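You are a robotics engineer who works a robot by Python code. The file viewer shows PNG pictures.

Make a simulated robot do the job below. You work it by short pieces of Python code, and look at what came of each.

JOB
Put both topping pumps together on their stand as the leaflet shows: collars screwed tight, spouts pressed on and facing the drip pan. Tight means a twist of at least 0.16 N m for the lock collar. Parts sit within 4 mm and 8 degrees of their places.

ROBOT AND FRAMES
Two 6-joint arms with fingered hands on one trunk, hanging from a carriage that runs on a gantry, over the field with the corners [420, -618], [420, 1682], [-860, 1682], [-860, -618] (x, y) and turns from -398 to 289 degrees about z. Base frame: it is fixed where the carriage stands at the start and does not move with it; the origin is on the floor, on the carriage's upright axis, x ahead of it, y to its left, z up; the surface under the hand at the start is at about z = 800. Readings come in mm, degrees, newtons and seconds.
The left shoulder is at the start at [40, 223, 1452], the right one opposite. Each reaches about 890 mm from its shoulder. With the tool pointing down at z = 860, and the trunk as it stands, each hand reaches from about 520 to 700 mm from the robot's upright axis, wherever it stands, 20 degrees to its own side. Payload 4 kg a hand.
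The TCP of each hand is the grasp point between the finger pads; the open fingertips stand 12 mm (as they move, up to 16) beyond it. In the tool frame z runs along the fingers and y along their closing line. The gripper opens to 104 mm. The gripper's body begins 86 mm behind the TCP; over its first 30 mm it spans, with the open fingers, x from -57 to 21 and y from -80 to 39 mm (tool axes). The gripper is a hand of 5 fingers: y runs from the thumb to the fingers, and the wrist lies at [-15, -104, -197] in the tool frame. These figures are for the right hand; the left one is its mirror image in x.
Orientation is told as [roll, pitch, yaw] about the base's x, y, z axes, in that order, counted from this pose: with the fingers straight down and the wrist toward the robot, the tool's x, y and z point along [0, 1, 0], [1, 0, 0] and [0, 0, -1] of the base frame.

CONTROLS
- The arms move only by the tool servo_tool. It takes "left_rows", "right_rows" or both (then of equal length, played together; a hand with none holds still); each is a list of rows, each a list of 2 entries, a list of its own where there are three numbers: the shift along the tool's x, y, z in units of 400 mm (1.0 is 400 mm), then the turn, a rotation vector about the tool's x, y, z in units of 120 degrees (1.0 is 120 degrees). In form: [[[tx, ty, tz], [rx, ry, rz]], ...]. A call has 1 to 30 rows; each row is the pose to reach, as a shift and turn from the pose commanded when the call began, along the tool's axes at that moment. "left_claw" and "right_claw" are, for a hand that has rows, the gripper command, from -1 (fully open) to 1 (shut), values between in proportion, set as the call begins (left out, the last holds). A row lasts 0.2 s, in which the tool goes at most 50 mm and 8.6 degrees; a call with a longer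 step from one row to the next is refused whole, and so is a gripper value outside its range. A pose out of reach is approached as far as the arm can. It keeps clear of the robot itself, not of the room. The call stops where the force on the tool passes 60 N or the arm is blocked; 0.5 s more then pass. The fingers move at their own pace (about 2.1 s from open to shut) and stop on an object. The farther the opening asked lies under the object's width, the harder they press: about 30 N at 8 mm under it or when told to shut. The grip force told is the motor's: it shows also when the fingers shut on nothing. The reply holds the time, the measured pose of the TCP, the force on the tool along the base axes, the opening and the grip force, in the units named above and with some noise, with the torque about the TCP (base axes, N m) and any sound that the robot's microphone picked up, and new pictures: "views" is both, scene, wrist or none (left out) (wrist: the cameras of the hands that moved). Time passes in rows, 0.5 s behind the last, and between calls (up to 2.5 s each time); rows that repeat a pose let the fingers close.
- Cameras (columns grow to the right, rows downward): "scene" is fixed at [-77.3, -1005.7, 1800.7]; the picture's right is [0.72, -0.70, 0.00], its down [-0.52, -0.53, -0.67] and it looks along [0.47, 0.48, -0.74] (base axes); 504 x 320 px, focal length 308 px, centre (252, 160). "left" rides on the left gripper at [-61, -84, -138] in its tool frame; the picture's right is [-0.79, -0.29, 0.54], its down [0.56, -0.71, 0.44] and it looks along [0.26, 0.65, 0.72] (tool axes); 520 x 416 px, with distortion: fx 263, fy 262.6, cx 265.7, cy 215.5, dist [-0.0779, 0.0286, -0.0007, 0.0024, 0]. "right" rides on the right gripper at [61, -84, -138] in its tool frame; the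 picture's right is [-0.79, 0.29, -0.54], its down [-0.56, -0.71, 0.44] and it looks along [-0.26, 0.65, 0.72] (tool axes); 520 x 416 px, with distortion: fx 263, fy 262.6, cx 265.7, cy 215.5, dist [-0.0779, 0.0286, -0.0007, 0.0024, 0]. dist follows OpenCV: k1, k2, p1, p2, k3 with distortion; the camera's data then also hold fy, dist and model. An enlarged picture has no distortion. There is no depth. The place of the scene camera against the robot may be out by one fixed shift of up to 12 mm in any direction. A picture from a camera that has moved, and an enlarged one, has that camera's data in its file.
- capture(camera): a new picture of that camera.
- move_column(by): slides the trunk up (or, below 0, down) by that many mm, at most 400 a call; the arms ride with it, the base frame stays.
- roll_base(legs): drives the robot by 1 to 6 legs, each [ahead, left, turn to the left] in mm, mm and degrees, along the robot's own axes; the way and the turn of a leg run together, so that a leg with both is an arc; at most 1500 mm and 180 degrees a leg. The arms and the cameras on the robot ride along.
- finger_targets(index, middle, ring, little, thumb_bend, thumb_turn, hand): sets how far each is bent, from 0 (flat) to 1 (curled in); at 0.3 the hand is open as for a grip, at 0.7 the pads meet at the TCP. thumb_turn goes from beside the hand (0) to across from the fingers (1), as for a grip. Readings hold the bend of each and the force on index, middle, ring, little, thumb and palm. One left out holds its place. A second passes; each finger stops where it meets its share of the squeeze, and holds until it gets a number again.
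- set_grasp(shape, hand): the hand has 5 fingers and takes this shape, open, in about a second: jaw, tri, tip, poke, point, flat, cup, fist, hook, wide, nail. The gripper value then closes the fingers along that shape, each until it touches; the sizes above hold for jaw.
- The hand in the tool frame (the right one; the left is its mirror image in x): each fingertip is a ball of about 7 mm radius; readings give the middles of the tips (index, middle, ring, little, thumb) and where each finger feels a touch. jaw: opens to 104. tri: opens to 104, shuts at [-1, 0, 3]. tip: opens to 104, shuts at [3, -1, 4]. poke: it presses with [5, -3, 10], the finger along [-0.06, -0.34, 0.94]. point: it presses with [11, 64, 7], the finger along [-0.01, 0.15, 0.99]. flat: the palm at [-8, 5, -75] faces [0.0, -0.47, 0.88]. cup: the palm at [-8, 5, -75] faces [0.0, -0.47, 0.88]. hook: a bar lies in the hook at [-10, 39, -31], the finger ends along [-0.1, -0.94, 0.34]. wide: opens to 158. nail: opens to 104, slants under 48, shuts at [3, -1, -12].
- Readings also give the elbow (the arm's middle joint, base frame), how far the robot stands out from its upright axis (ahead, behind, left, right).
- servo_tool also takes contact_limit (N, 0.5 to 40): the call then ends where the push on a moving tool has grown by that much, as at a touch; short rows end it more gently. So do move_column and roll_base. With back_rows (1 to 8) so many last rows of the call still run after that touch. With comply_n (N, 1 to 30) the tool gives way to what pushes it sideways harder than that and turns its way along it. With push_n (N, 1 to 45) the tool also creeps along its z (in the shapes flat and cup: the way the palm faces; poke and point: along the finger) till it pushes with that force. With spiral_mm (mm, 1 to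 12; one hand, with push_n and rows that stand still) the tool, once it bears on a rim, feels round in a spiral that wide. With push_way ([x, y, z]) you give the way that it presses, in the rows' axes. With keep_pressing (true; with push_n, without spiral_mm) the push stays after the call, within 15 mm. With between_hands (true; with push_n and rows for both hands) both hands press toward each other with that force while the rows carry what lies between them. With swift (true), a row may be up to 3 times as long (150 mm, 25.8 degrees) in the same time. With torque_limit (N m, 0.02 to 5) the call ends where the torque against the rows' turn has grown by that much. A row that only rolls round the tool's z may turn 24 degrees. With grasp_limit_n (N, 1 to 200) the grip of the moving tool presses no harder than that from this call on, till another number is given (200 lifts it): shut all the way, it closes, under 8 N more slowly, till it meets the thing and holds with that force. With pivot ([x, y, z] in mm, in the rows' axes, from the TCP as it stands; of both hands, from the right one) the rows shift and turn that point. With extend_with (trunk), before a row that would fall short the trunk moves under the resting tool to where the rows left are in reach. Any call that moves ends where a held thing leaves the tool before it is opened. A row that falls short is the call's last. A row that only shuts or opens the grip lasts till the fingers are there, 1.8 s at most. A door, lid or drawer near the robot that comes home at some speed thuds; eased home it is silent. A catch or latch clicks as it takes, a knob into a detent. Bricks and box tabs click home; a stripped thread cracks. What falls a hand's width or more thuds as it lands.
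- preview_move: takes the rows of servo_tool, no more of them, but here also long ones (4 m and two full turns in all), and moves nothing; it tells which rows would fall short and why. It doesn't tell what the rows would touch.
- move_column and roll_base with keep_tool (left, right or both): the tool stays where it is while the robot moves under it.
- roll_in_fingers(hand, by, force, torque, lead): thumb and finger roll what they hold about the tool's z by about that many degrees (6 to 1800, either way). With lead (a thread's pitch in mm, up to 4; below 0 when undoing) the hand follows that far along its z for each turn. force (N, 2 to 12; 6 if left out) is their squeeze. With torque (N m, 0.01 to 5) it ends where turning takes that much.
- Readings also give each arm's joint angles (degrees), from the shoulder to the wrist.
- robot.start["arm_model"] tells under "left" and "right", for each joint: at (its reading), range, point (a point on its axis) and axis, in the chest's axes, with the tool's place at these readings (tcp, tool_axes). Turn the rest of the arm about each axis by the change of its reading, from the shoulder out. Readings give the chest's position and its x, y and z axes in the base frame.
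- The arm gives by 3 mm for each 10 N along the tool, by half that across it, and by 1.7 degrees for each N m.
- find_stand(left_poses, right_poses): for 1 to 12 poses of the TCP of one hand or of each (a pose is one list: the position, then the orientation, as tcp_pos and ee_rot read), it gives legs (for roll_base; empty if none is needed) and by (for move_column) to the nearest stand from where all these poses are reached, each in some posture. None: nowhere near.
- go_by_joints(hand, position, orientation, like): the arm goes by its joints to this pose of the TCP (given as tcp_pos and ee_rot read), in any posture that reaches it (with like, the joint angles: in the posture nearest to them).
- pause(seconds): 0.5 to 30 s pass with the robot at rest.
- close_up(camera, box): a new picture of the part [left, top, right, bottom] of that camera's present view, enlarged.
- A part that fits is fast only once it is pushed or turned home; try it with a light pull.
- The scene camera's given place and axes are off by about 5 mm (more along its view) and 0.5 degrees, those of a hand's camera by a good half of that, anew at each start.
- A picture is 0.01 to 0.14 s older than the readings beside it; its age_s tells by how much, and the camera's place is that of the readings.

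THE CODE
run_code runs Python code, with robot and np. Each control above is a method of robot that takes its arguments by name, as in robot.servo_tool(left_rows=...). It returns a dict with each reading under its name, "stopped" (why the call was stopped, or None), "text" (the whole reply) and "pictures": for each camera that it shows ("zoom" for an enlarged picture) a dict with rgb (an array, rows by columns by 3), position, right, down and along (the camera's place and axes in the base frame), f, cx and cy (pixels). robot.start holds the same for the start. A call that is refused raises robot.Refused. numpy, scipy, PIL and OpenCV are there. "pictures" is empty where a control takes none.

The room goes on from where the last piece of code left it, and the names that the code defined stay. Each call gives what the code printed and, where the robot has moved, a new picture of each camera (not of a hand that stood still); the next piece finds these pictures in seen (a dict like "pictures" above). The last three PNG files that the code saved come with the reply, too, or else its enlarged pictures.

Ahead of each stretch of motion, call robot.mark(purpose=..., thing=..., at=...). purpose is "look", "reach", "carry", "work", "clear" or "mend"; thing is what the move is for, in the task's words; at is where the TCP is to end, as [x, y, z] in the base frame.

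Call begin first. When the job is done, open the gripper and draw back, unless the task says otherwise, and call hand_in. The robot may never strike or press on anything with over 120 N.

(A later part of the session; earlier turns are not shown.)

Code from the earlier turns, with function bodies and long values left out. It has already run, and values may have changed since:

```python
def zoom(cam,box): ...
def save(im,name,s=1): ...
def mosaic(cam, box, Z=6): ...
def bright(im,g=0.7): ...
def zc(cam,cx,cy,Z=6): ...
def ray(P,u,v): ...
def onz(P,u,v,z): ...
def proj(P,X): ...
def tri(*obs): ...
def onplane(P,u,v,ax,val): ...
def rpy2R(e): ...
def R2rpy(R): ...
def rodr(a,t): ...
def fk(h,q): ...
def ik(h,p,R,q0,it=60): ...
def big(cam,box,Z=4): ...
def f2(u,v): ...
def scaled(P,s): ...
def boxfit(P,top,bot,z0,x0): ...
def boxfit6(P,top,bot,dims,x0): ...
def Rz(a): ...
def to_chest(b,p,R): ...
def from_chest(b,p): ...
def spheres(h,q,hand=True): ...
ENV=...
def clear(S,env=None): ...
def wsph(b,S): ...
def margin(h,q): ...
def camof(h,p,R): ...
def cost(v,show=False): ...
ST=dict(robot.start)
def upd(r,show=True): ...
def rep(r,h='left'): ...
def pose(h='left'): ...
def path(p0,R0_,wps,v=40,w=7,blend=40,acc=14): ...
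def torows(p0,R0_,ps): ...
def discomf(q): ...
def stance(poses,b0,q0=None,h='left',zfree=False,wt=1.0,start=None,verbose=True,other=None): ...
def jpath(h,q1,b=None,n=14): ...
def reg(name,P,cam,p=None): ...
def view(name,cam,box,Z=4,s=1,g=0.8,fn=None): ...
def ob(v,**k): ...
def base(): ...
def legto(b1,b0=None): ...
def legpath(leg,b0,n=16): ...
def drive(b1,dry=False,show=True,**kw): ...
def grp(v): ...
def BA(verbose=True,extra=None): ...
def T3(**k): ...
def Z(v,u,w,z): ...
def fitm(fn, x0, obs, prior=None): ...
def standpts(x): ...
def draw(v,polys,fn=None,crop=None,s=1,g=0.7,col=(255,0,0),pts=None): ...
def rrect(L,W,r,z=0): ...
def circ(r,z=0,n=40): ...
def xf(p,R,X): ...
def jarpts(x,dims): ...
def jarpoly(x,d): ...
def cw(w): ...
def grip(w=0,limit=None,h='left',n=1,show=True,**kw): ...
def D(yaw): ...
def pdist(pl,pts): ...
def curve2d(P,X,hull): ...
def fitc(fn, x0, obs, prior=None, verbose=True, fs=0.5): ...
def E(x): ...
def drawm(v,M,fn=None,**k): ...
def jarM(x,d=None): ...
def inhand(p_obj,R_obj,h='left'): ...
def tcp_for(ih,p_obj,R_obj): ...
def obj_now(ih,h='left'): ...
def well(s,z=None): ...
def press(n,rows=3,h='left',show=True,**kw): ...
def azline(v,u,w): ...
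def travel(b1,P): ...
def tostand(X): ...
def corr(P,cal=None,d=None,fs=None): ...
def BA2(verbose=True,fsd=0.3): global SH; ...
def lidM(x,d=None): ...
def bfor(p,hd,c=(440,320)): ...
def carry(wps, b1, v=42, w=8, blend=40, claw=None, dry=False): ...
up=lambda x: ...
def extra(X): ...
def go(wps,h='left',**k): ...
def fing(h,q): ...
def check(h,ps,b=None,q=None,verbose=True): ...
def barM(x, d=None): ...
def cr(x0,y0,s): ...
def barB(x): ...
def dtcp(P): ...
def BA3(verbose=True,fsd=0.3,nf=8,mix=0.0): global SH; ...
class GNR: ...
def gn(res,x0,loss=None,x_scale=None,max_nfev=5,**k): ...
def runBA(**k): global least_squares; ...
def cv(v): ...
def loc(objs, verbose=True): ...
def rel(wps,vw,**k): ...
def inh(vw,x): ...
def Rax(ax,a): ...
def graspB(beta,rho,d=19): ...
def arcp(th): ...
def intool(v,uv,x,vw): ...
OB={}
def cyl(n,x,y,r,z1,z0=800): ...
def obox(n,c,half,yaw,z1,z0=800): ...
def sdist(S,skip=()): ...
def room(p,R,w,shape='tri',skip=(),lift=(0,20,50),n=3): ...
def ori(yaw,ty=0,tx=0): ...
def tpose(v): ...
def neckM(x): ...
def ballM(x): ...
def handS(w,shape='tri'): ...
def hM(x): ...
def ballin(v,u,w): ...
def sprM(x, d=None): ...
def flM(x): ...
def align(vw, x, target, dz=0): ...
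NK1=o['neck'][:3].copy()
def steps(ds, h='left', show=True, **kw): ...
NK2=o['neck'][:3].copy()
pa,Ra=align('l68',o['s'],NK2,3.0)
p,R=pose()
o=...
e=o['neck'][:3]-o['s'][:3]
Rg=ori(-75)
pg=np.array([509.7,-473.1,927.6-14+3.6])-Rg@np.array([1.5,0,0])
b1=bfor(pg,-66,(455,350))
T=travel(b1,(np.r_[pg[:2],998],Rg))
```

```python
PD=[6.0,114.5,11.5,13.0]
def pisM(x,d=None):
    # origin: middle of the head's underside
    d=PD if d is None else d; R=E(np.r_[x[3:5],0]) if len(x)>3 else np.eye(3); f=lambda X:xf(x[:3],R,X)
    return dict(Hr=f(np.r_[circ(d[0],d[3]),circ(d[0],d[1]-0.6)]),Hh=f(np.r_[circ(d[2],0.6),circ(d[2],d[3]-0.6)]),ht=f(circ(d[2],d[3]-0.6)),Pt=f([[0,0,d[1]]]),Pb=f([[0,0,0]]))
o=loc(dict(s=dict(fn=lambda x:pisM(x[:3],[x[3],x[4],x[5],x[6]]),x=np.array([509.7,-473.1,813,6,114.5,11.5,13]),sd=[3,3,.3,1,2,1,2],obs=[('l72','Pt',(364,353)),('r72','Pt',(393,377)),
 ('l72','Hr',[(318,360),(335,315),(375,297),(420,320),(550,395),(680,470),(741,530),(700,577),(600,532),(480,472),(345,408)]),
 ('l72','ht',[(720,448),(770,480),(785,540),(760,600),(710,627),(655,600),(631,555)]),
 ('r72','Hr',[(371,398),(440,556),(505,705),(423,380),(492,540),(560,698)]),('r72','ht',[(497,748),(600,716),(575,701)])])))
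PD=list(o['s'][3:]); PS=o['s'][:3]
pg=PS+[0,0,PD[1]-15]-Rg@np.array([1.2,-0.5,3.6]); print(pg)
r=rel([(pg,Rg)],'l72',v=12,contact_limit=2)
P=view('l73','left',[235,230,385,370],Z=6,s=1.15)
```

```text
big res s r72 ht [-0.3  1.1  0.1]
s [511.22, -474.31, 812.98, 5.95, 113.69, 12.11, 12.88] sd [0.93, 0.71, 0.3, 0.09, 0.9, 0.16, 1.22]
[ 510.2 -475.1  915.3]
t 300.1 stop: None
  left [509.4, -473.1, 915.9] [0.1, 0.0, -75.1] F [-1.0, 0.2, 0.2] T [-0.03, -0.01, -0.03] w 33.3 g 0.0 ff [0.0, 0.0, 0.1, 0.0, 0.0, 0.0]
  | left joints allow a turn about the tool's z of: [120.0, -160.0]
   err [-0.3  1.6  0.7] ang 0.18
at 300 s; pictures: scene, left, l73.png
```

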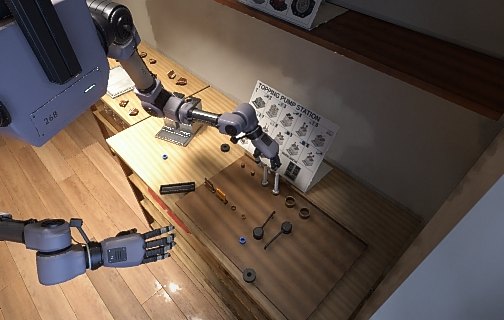

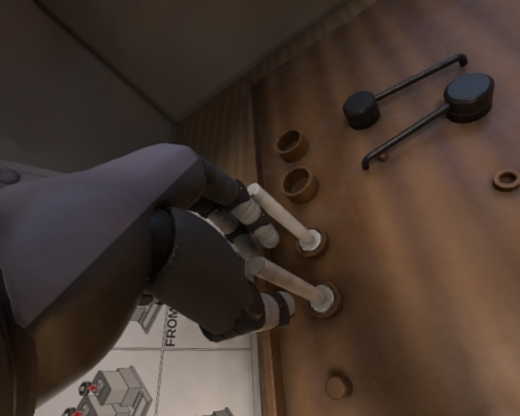

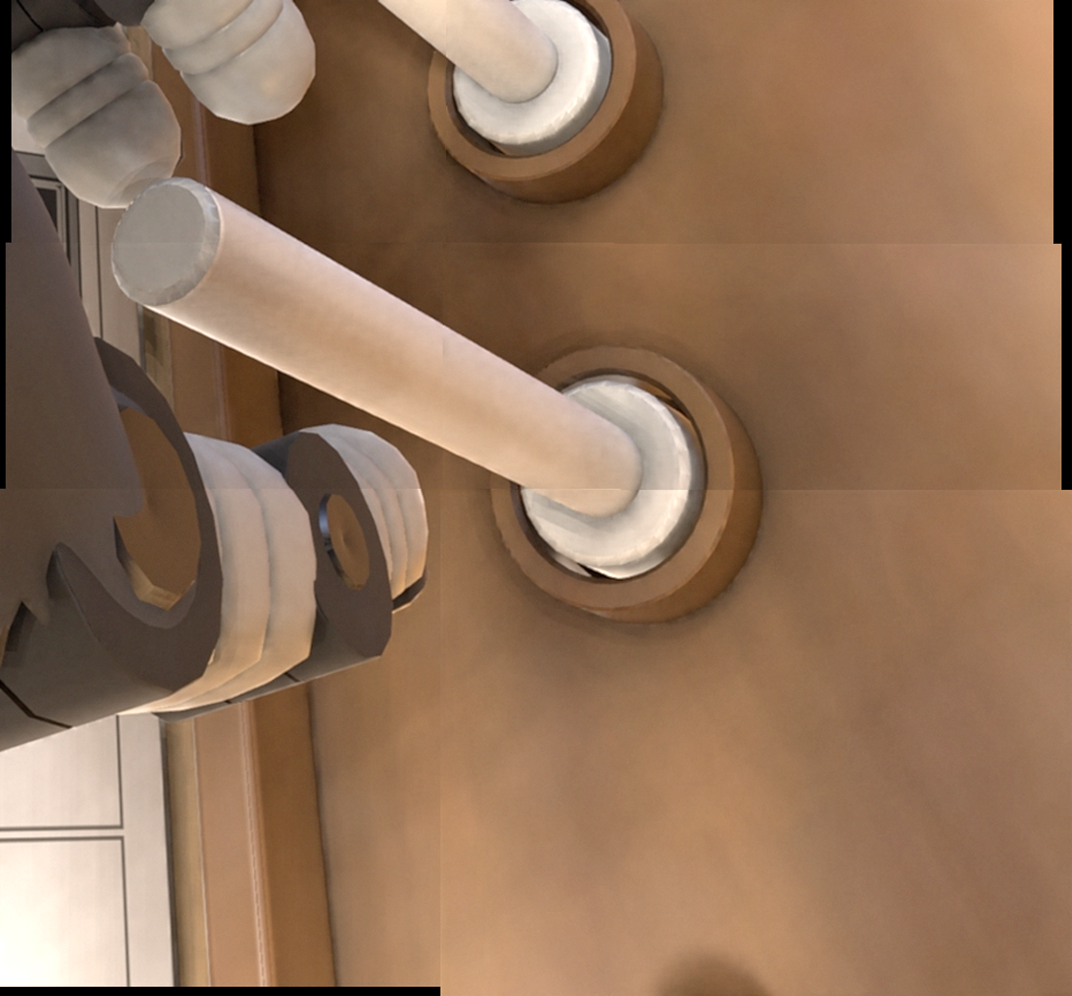

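```python
o=loc(dict(s=dict(fn=pisM,x=PS,sd=[3,3,.3],obs=[('l73','Pt',(162,241)),('l73','Hr',[(111,250),(135,195),(178,177),(225,198),(400,302),(560,393),(641,465),(600,516),(480,465),(300,377),(135,302)]),('l73','ht',[(610,377),(670,412),(691,475),(665,540),(610,571),(550,545),(523,495)])])))
pt,Rt=tpose('l73'); c=Rt.T@(o['s']+[0,0,PD[1]-15]-pt); print(c)
assert np.hypot(c[0]-1.2,c[1]+0.5)<2.5
r=grip(0,limit=8,n=7); print(r['left_fingertips'])
P=view('l74','left',[235,230,385,370],Z=6,s=1.15)
```

```text
s [510.0, -473.29, 813.0] sd [0.79, 0.77, 0.29]
[1.1 0.2 3.7]
t 303.0 stop: None
  left [509.4, -473.1, 915.8] [0.1, 0.0, -75.1] F [0.4, -0.3, 0.4] T [-0.02, 0.01, 0.0] w 4.3 g 8.1 ff [4.3, 2.7, 0.1, 0.0, 6.5, 0.1]
  | left_touch: [[-1.4, 2.5, 4.8], [5.4, 3.6, 3.6], -, -, [0.2, -6.7, 3.9]]
  | left joints allow a turn about the tool's z of: [120.0, -160.0]
[[-6.1, 6.4, 3.6], [9.7, 6.9, 3.3], [26.9, -5.5, -65.2], [43.2, -7.3, -69.8], [-0.7, -12.8, 3.4]]
at 303 s; pictures: scene, left, l74.png
```

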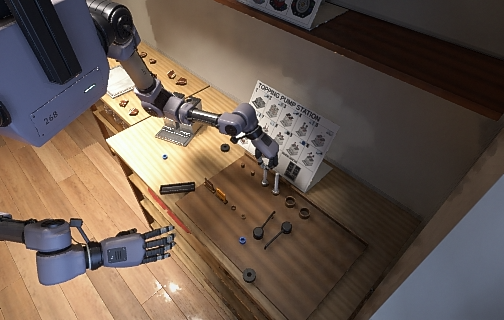

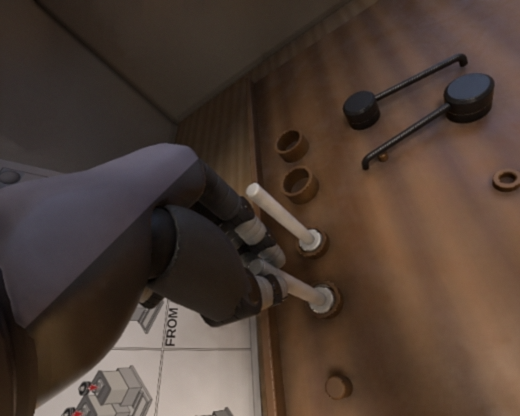

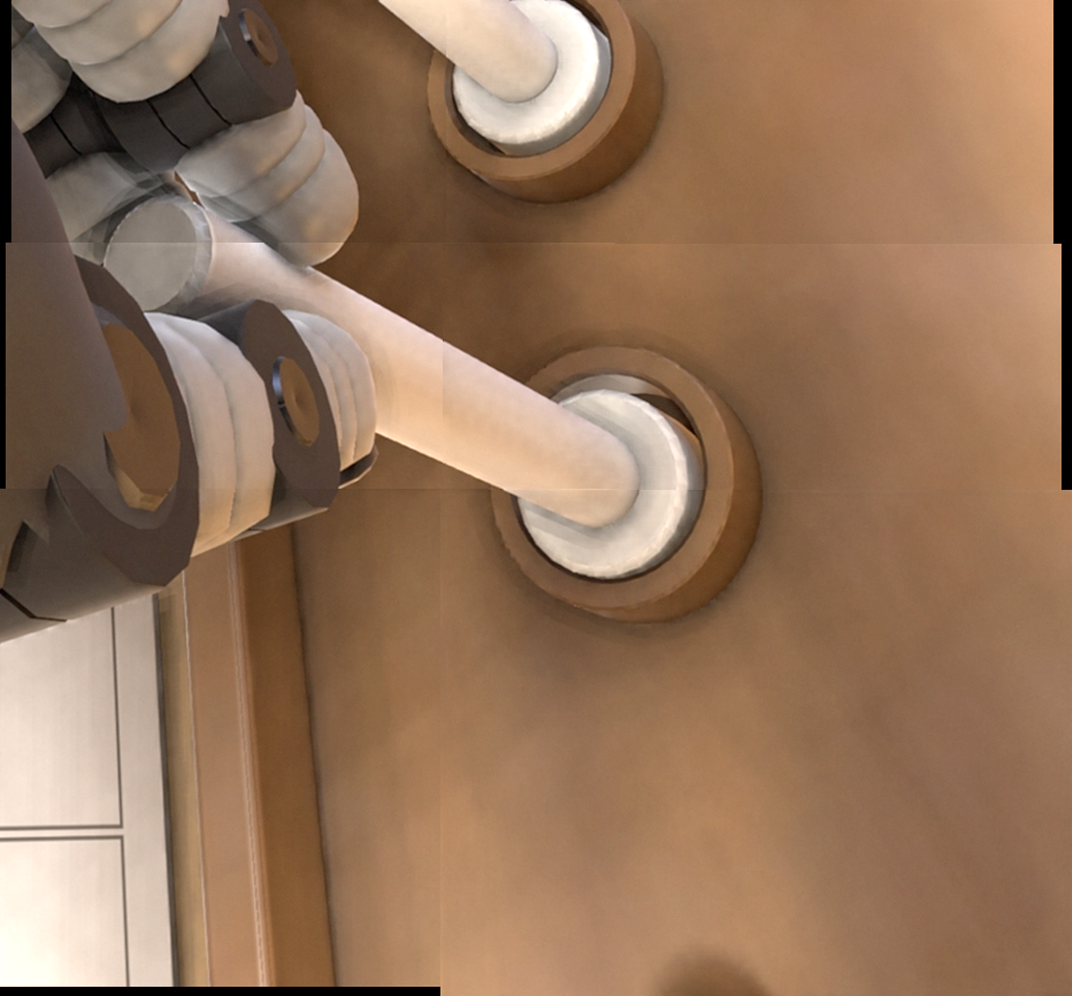

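```python
del OB['rod1']
Rd=ori(-75); hov=(np.r_[NK1[:2],959.5+16+103]-Rd@np.array([0.5,-1,0]),Rd)
robot.mark(purpose='carry',thing='first piston',at=[489,106,1003])
b1=bfor(hov[0],-66,(455,350)); T=travel(b1,hov); print(b1,T[0]); check('left',[hov,(hov[0]-[0,0,75],Rd)],b1)
p,R=pose()
q=check('left',[T])[3]; S=spheres('left',q); leg=legto(b1); print(min(clear(wsph(b,S)) for b in legpath(leg,base())))
```

```text
[ -15.7  378.2  -66.  1453. ] [ 510.3 -476.6 1078.5]
check left n 2 ikerr 0.0 margin 20 dq 23 j2min 23 clear (78.0, 'shelf', 13) q [ -4.9  23.1   0.  114.2  23.8 -70.2   0.7]
check left n 1 ikerr 0.0 margin 20 dq 23 j2min 30 clear (65.0, 'shelf', 13) q [ -2.   29.8   0.  123.8  28.3 -80.4   8.2]
(65.0, 'shelf', 13)
at 303 s; pictures: none, as the robot has not moved
```

```python
p,R=pose()
r=go([(p+[0,0,50],R),T],v=30,acc=5,blend=20,show=False)
assert r['left_gripper_force']>3 and not r['stopped']
drive(b1); print(ST['left_fingertips'])
P=view('l75','left',[235,230,375,360],Z=6,s=1.25)
P=view('r75','right',[95,115,165,225],Z=6,s=1.6)
```

```text
err [-0.6 -1.6 -0.4] ang 0.23
leg [-540.3  218.5   -0.1] {'left': (65.0, 'shelf', 13), 'right': (261.0, 'table', 25)} ymin -204 tcp max x 510 end [ 488.5  103.3 1078.1]
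t 309.1 stop: None
  left [491.7, 105.6, 1079.4] [0.1, 0.0, -75.0] F [-0.3, -0.3, -0.4] T [-0.02, -0.01, 0.0] w 3.0 g 8.0 ff [4.7, 3.8, 0.0, 0.0, 7.1, 0.0]
  | left_touch: [[-2.0, 3.3, 4.6], [4.7, 2.5, 3.9], -, -, [-0.6, -7.3, 3.6]]
[[-6.1, 6.4, 3.6], [9.8, 6.9, 4.1], [26.9, -5.5, -65.2], [43.2, -7.3, -69.8], [-0.1, -12.0, 3.0]]
at 309 s; pictures: scene, right, left, l75.png, r75.png
```

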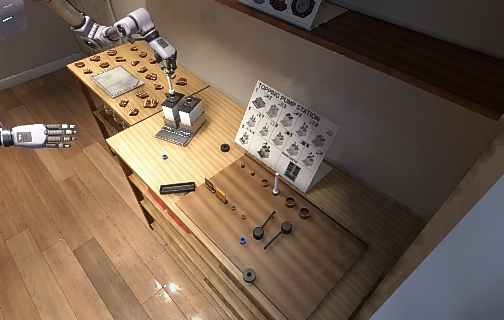

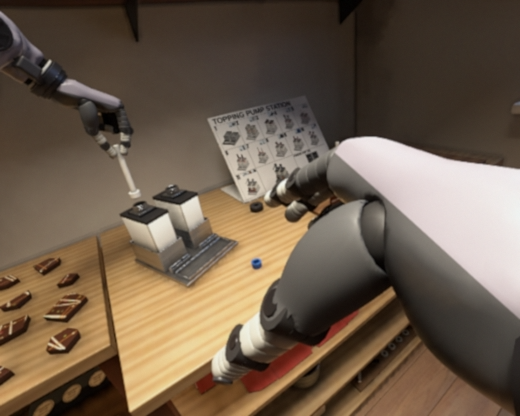

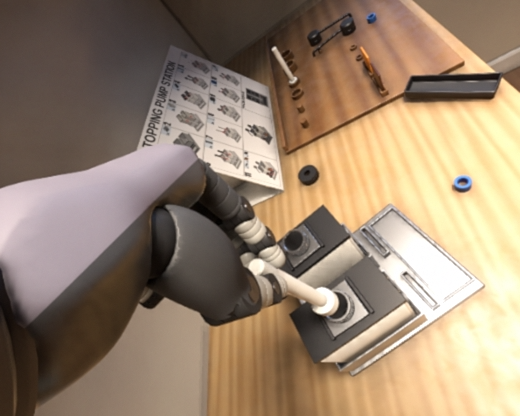

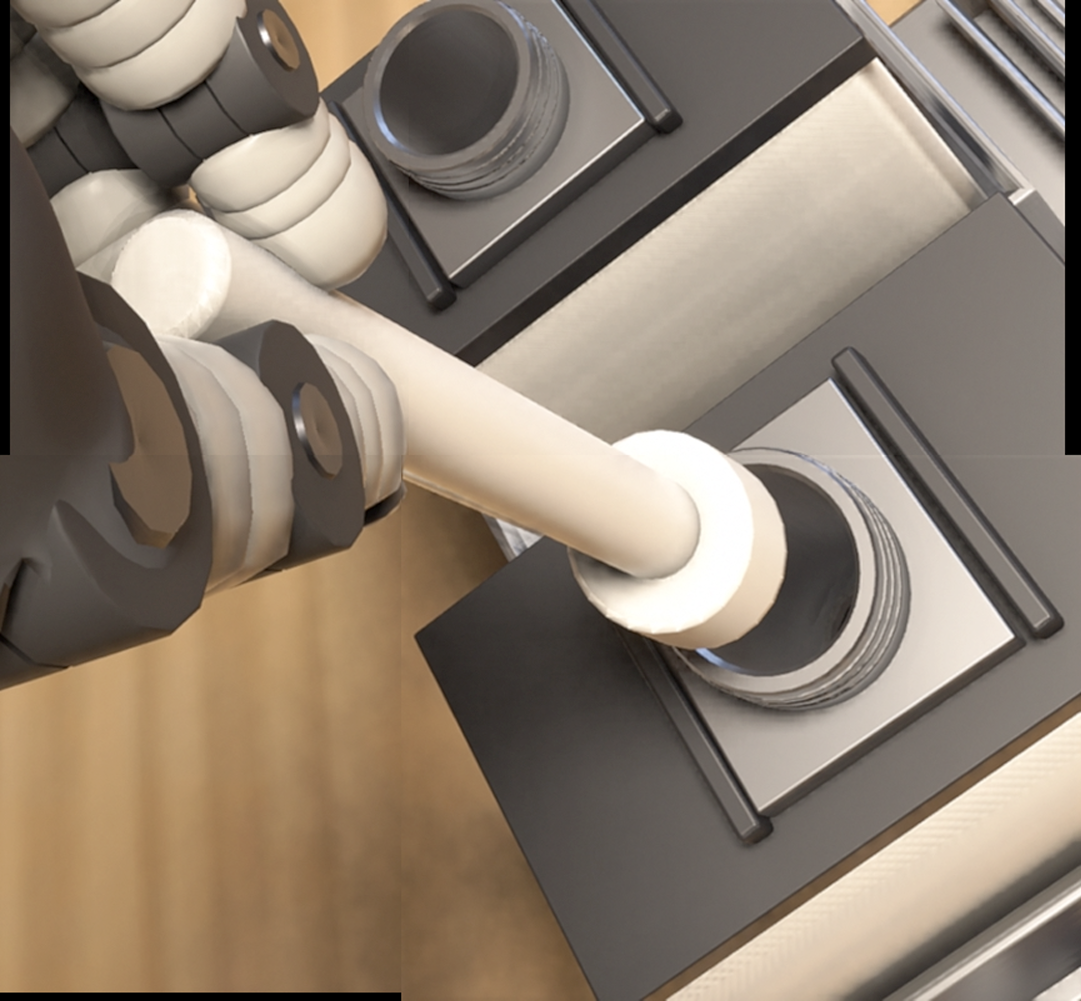

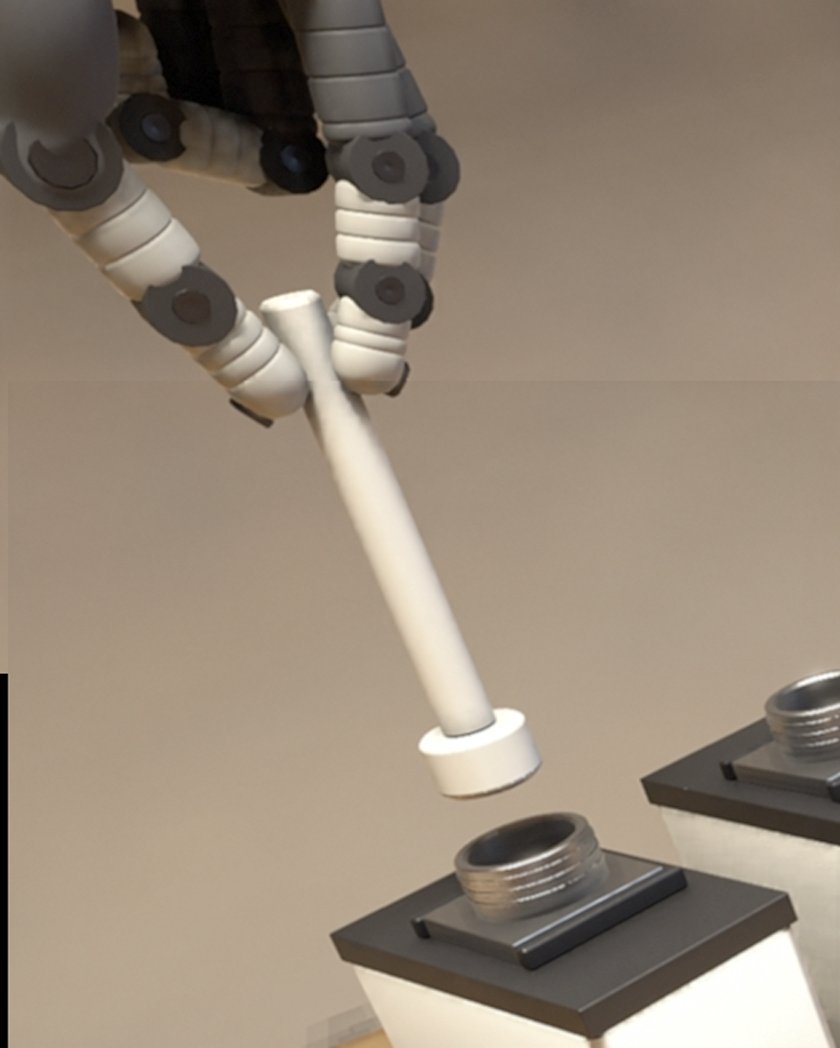

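```python
p,R=pose()
o=loc(dict(neck=dict(fn=flM,x=np.r_[NK1,21.3],sd=[2,2,0.5,1],obs=[('l75','lip',[(859,570),(848,620),(810,663),(760,676),(835,495),(790,468)]),('l75','Pfr',(832,380)),('l75','Pfl',(1016,635)),('l75','Pbl',(761,811)),('r75','Pc',(522,843)),('r75','Hn',[(455,868),(464,900),(596,835),(607,868)])]),
 s=dict(fn=lambda x:pisM(x[:5],[PD[0],x[5],x[6],x[7]]),x=np.r_[p-[0,0,103],0,0,PD[1],12,12.8],sd=[9,9,9,9,9,1.5,1,2],obs=[('l75','Pt',(168,272)),('r75','Pt',(290,300)),
 ('l75','Hr',[(112,272),(140,228),(185,208),(380,315),(500,381),(640,459),(699,525),(650,577),(560,542),(430,485)]),
 ('l75','Hh',[(660,430),(710,446),(765,485),(786,550),(768,610),(705,649),(645,634),(590,598),(570,555),(625,438)]),('l75','ht',[(753,530),(735,595),(690,628),(740,478)]),
 ('r75','Hr',[(262,320),(335,482),(385,598),(438,722),(370,412),(430,555),(490,700)]),
 ('r75','Hh',[(419,745),(428,768),(437,792),(470,798),(510,787),(541,762),(533,738),(524,714)])])))
PD=[PD[0],*o['s'][5:8]]; print(o['s'][:3]-o['neck'][:3],PD)
drawm('l75',{**pisM(o['s'][:5]),**{k:v for k,v in flM(o['neck']).items() if k!='Hn'}},'a.png',crop=(480,330,1080,880),s=1.6); drawm('r75',{**pisM(o['s'][:5]),**flM(o['neck'])},'b.png',crop=(350,650,750,1000),s=2.2)
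```

```text
big res neck r75 Hn [ 0.  -1.1 -0.5  0.2]
neck [489.45, 107.16, 959.72, 21.41] sd [0.77, 0.65, 0.46, 0.35]
s [491.99, 107.43, 976.08, 0.52, 0.58, 113.74, 11.83, 12.63] sd [0.8, 0.66, 0.62, 0.14, 0.23, 0.45, 0.1, 0.45]
[ 2.5  0.3 16.4] [np.float64(5.948749692812555), np.float64(113.73584504091586), np.float64(11.834416150573539), np.float64(12.627603710878486)]
at 309 s; pictures: a.png, b.png
```

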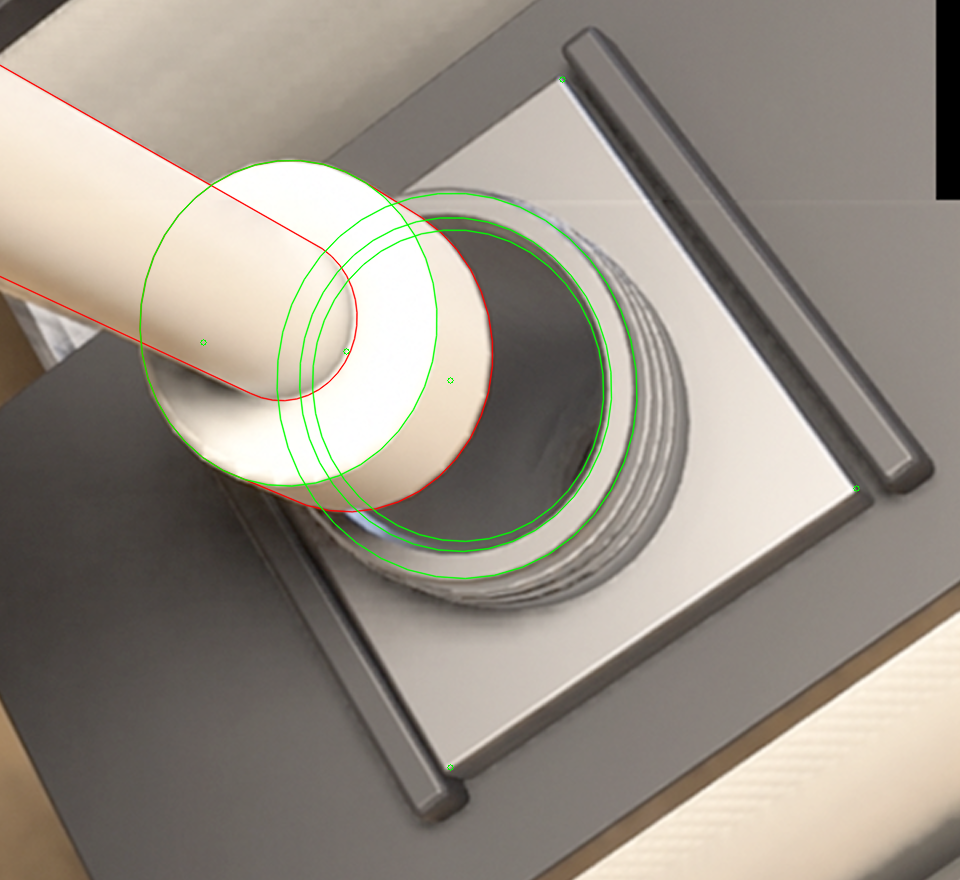

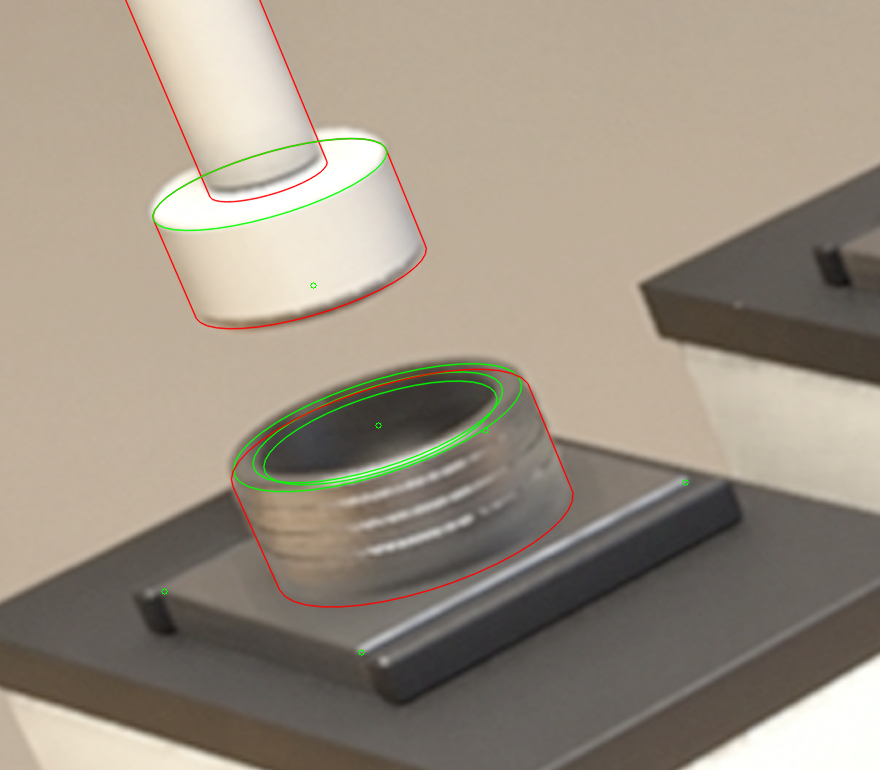

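```python
e=o['neck'][:3]-o['s'][:3]; z0=o['s'][2]; p0=pose()[0]
zs=[4,8,11,13,15,17,19,22,26,31,36,41,46,51,56,61,65,69,72,75,78,81,84,87,90]
r=steps([[e[0]*min(1,(i+1)/2),e[1]*min(1,(i+1)/2),-z] for i,z in enumerate(zs)],contact_limit=2)
print('head bottom about',z0+pose()[0][2]-p0[2])
P=view('l76','left',[235,230,375,360],Z=6,s=1.25)
P=view('r76','right',[95,135,165,225],Z=6,s=1.6)
```

```text
t 314.0 stop: stopped in row 22 (left hand): the force on the tool changed by as much as was asked; the commanded pose now lies on the row's line, as far along as the tool got
  left [487.9, 104.2, 1003.0] [0.1, 0.0, -75.0] F [-0.2, 0.2, 1.0] T [0.01, 0.01, 0.02] w 2.3 g 7.7 ff [4.8, 4.5, 0.0, 0.0, 7.7, 0.0]
  | left_touch: [[-2.0, 3.8, 4.4], [6.2, 2.8, 4.6], -, -, [1.3, -7.3, 3.5]]
  | left joints allow a turn about the tool's z of: [90.0, -120.0]
  | stopped in row 22 (left hand): the force on the tool changed by as much as was asked; the commanded pose now lies on the row's line, as far along as the tool got
head bottom about 899.677244093722
at 314 s; pictures: scene, left, l76.png, r76.png
```

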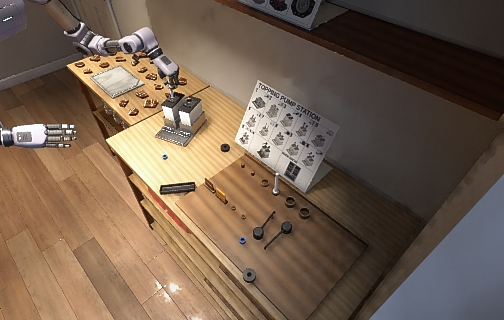

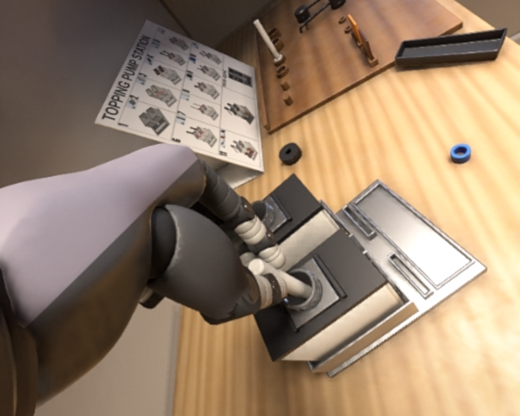

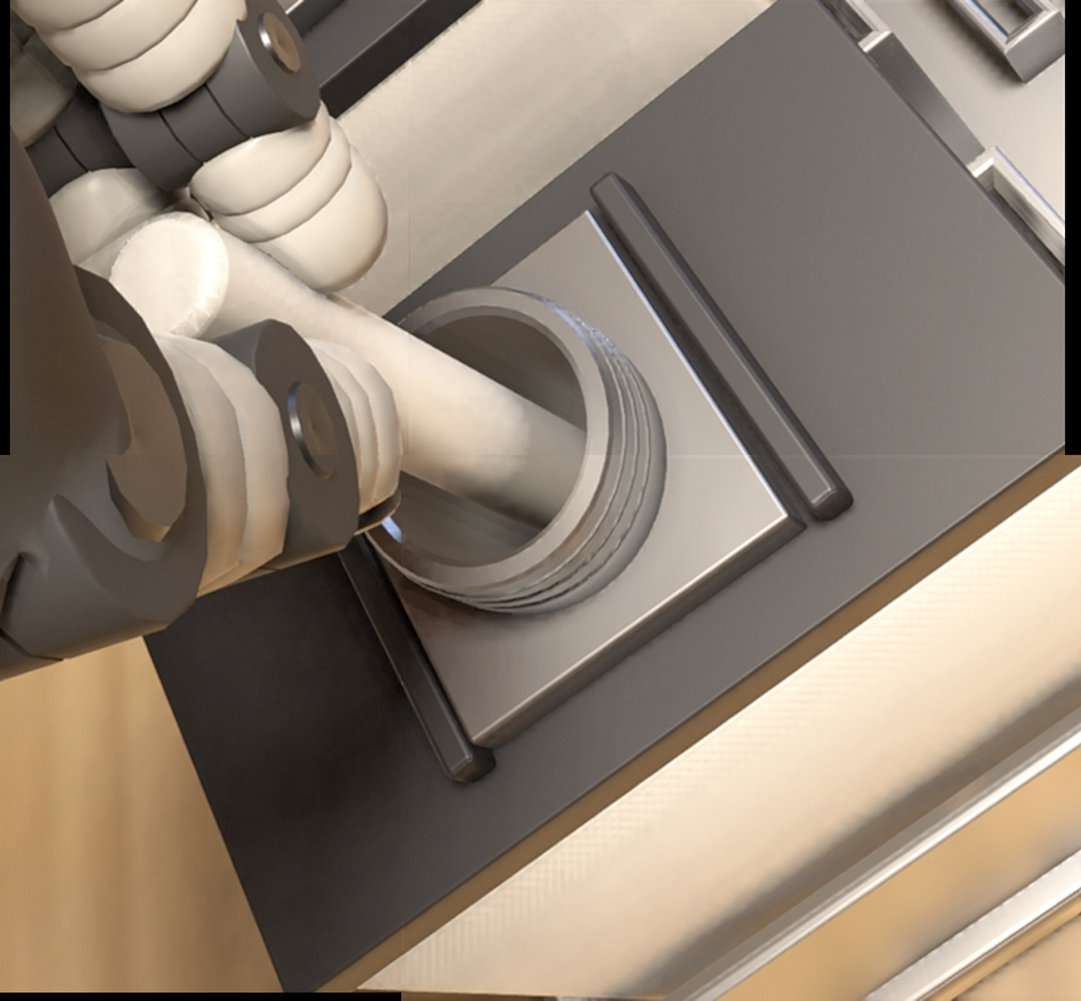

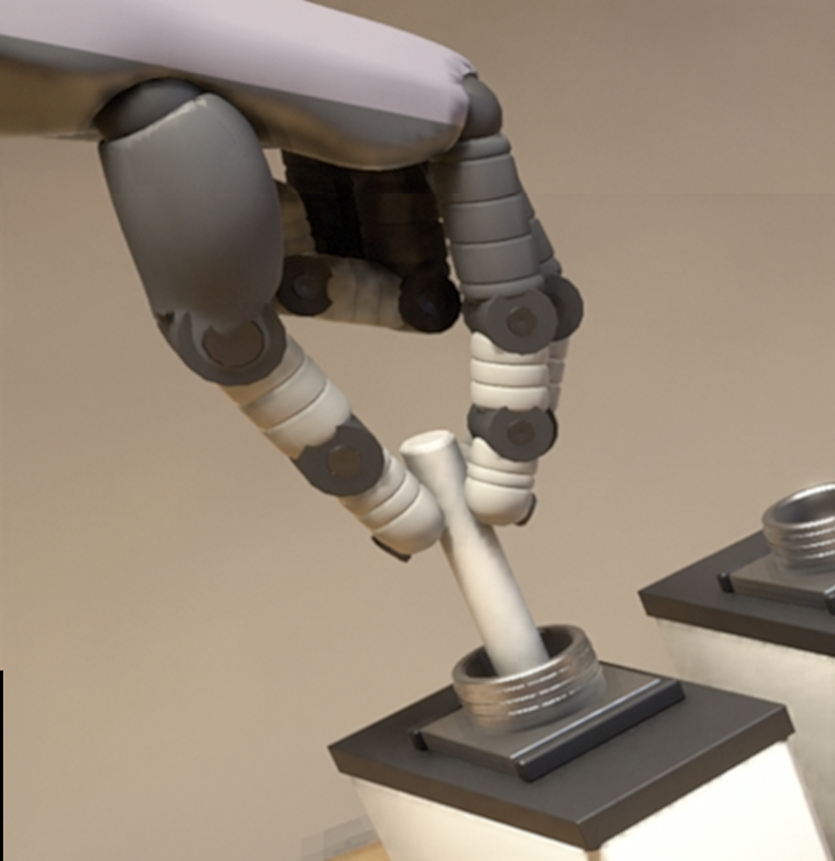

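```python
robot.mark(purpose='clear',thing='first piston',at=[488,105,1045])
r=grip(33,n=3)
P=view('r77','right',[95,135,165,225],Z=6,s=1.6)
Rg=ori(-75); pg=np.array([510,-533,927-15+3.6])-Rg@np.array([1.2,0,0])
b1=bfor(pg,-66,(455,350)); T=travel(b1,(np.r_[pg[:2],1046],Rg)); print(b1,T[0])
robot.mark(purpose='reach',thing='second piston',at=[float(v) for v in pg])
p,R=pose(); r=go([(p+[0,0,30],R),T],v=20,blend=8,show=False)
P=view('r77b','right',[95,135,165,225],Z=6,s=1.6)
ENV['rodL']=([478,95,950],[501,118,1015])
drive(b1,show=False)
r=go([(pg+[0,0,36],Rg)],v=24,acc=10)
P=view('l78','left',[235,230,385,370],Z=6,s=1.15)
P=view('r78','right',[115,180,185,280],Z=6,s=1.7)
```

```text
t 316.0 stop: None
  left [487.8, 104.2, 1002.7] [0.1, 0.0, -75.0] F [-0.5, -0.1, 0.2] T [-0.03, 0.0, -0.01] w 31.1 g 0.0 ff [0.1, 0.0, 0.0, 0.0, 0.1, 0.0]
  | left joints allow a turn about the tool's z of: [90.0, -120.0]
[   4. -260.  -66. 1453.] [ 491.5  104.9 1046. ]
   err [0.6 0.4 0.6] ang 0.22
leg [ 588.5 -243.2   -0.2] {'left': (20.0, 'rodL', 27), 'right': (261.0, 'table', 25)} ymin -260 tcp max x 509 end [ 509.4 -532.9 1046.6]
t 322.7 stop: None
  left [508.9, -532.9, 949.5] [-0.2, 0.2, -75.1] F [0.8, -0.3, 0.1] T [-0.01, -0.03, 0.0] w 31.1 g 0.1 ff [0.0, 0.0, 0.1, 0.0, 0.0, 0.0]
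  | left joints allow a turn about the tool's z of: [100.0, -140.0]
   err [ 0.1  0.4 -2.1] ang 0.30
at 323 s; pictures: scene, right, left, r77b.png, l78.png, r78.png
```

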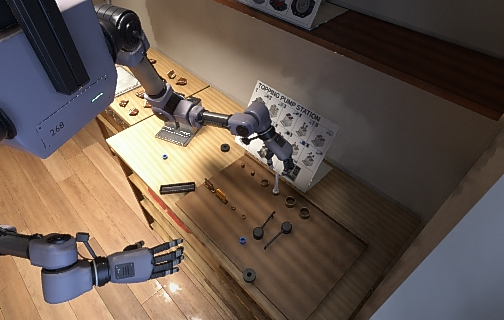

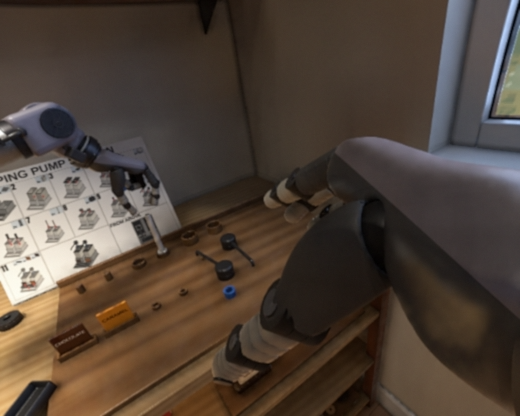

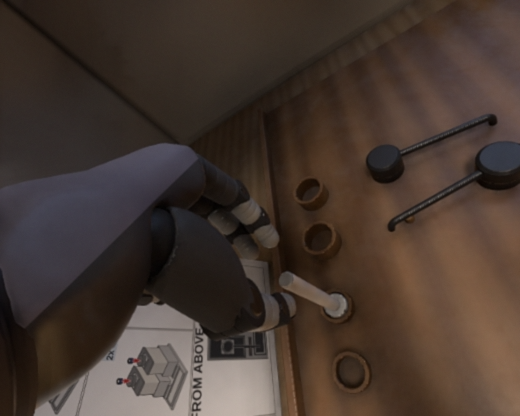

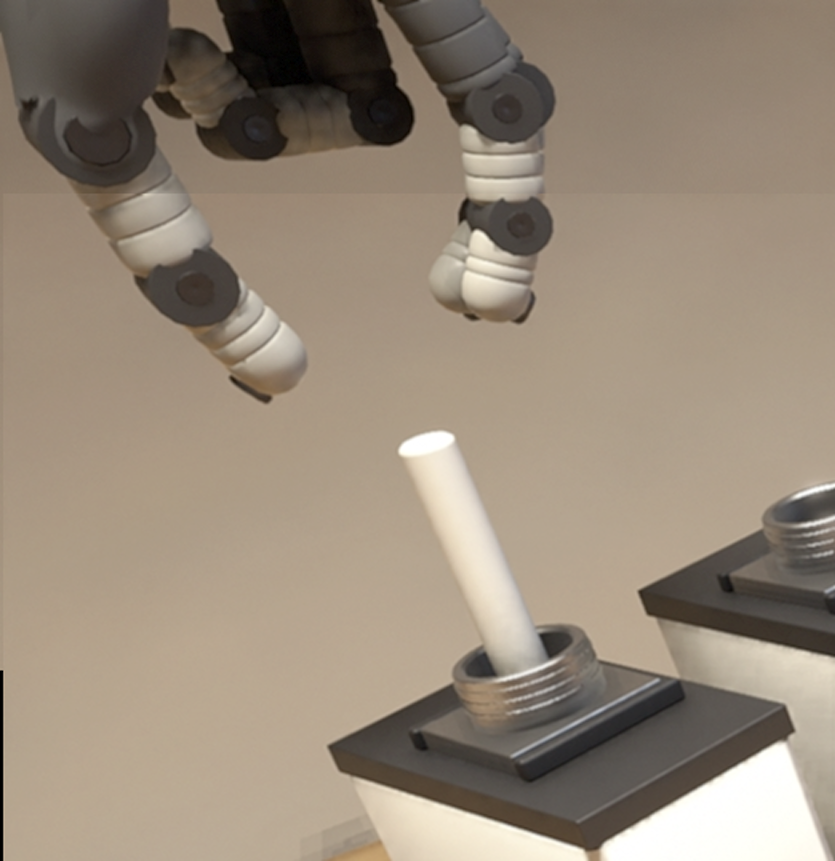

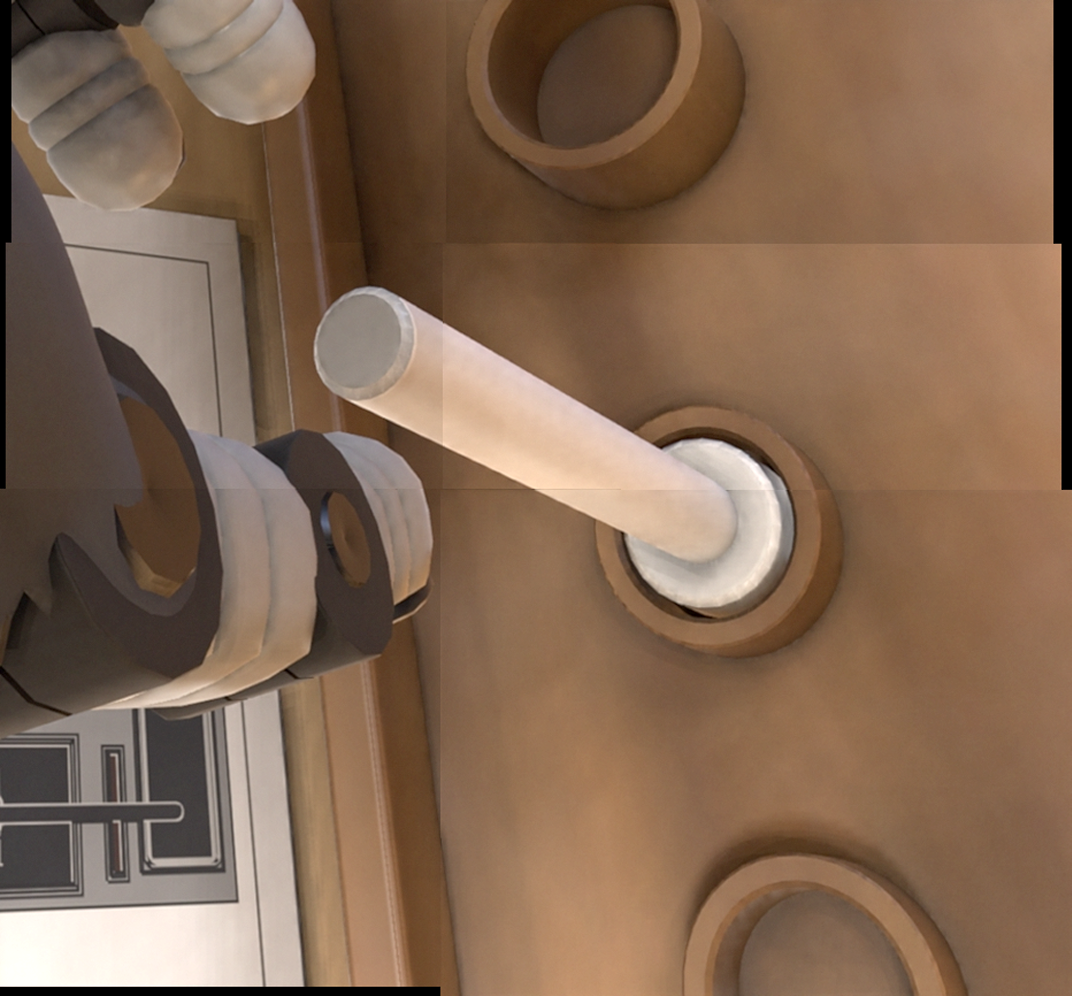

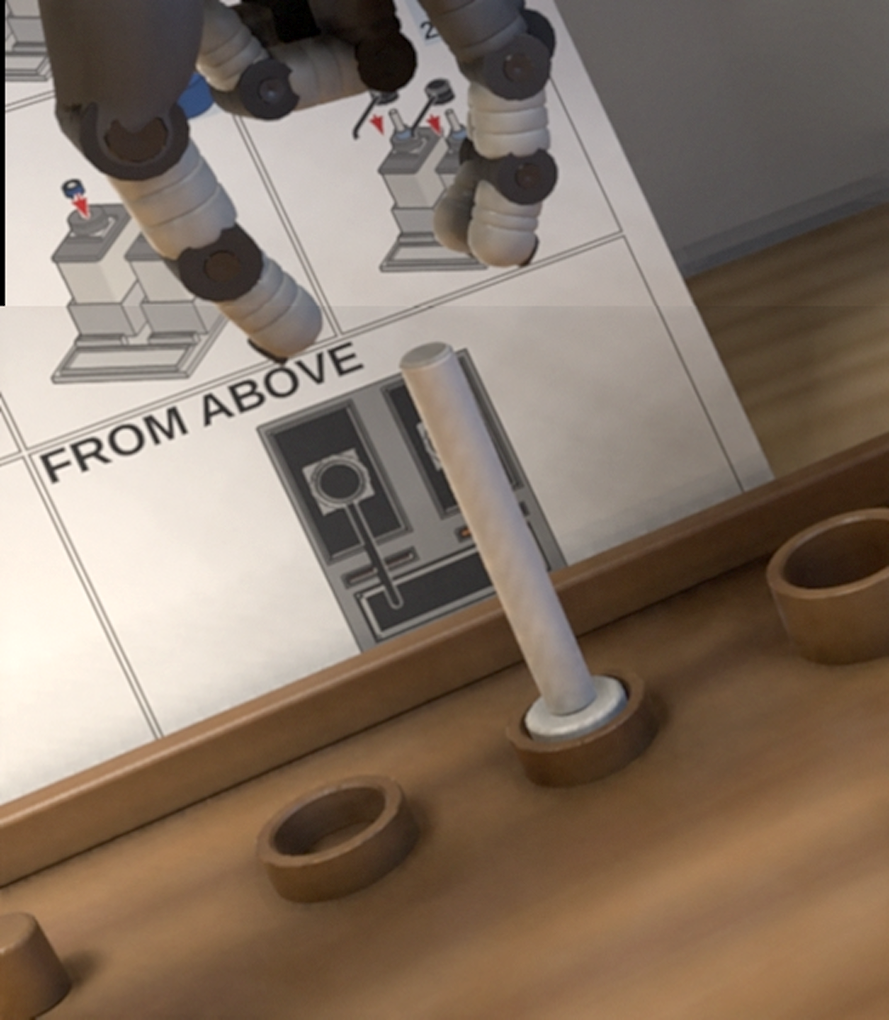

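```python
o=loc(dict(s=dict(fn=pisM,x=np.array([510,-533,813]),sd=[3,3,.3],obs=[('l78','Pt',(360,342)),('r78','Pt',(426,356)),
 ('l78','Hr',[(314,350),(332,304),(371,286),(416,308),(550,386),(665,452),(737,517),(695,561),(595,519),(475,461),(340,397)]),
 ('l78','ht',[(710,438),(760,466),(782,525),(758,584),(705,608),(650,585),(626,540)]),
 ('r78','Hr',[(403,378),(472,536),(538,685),(455,357),(524,517),(590,672)])])))
PS=o['s']; pg=PS+[0,0,PD[1]-15]-Rg@np.array([1.2,-1.0,3.6]); print(pg)
r=rel([(pg,Rg)],'l78',v=12,contact_limit=2)
P=view('l79','left',[235,230,385,370],Z=6,s=1.15)
```

```text
s [509.91, -532.81, 812.94] sd [0.79, 0.66, 0.29]
[ 509.  -534.1  915.3]
t 324.5 stop: None
  left [508.9, -532.3, 915.5] [-0.2, 0.2, -75.1] F [0.0, -1.2, -0.9] T [0.03, 0.0, -0.01] w 31.1 g 0.0 ff [0.0, 0.0, 0.1, 0.0, 0.0, 0.1]
  | left joints allow a turn about the tool's z of: [140.0, -180.0]
   err [0.6 1.4 1.5] ang 0.28
at 325 s; pictures: scene, left, l79.png
```

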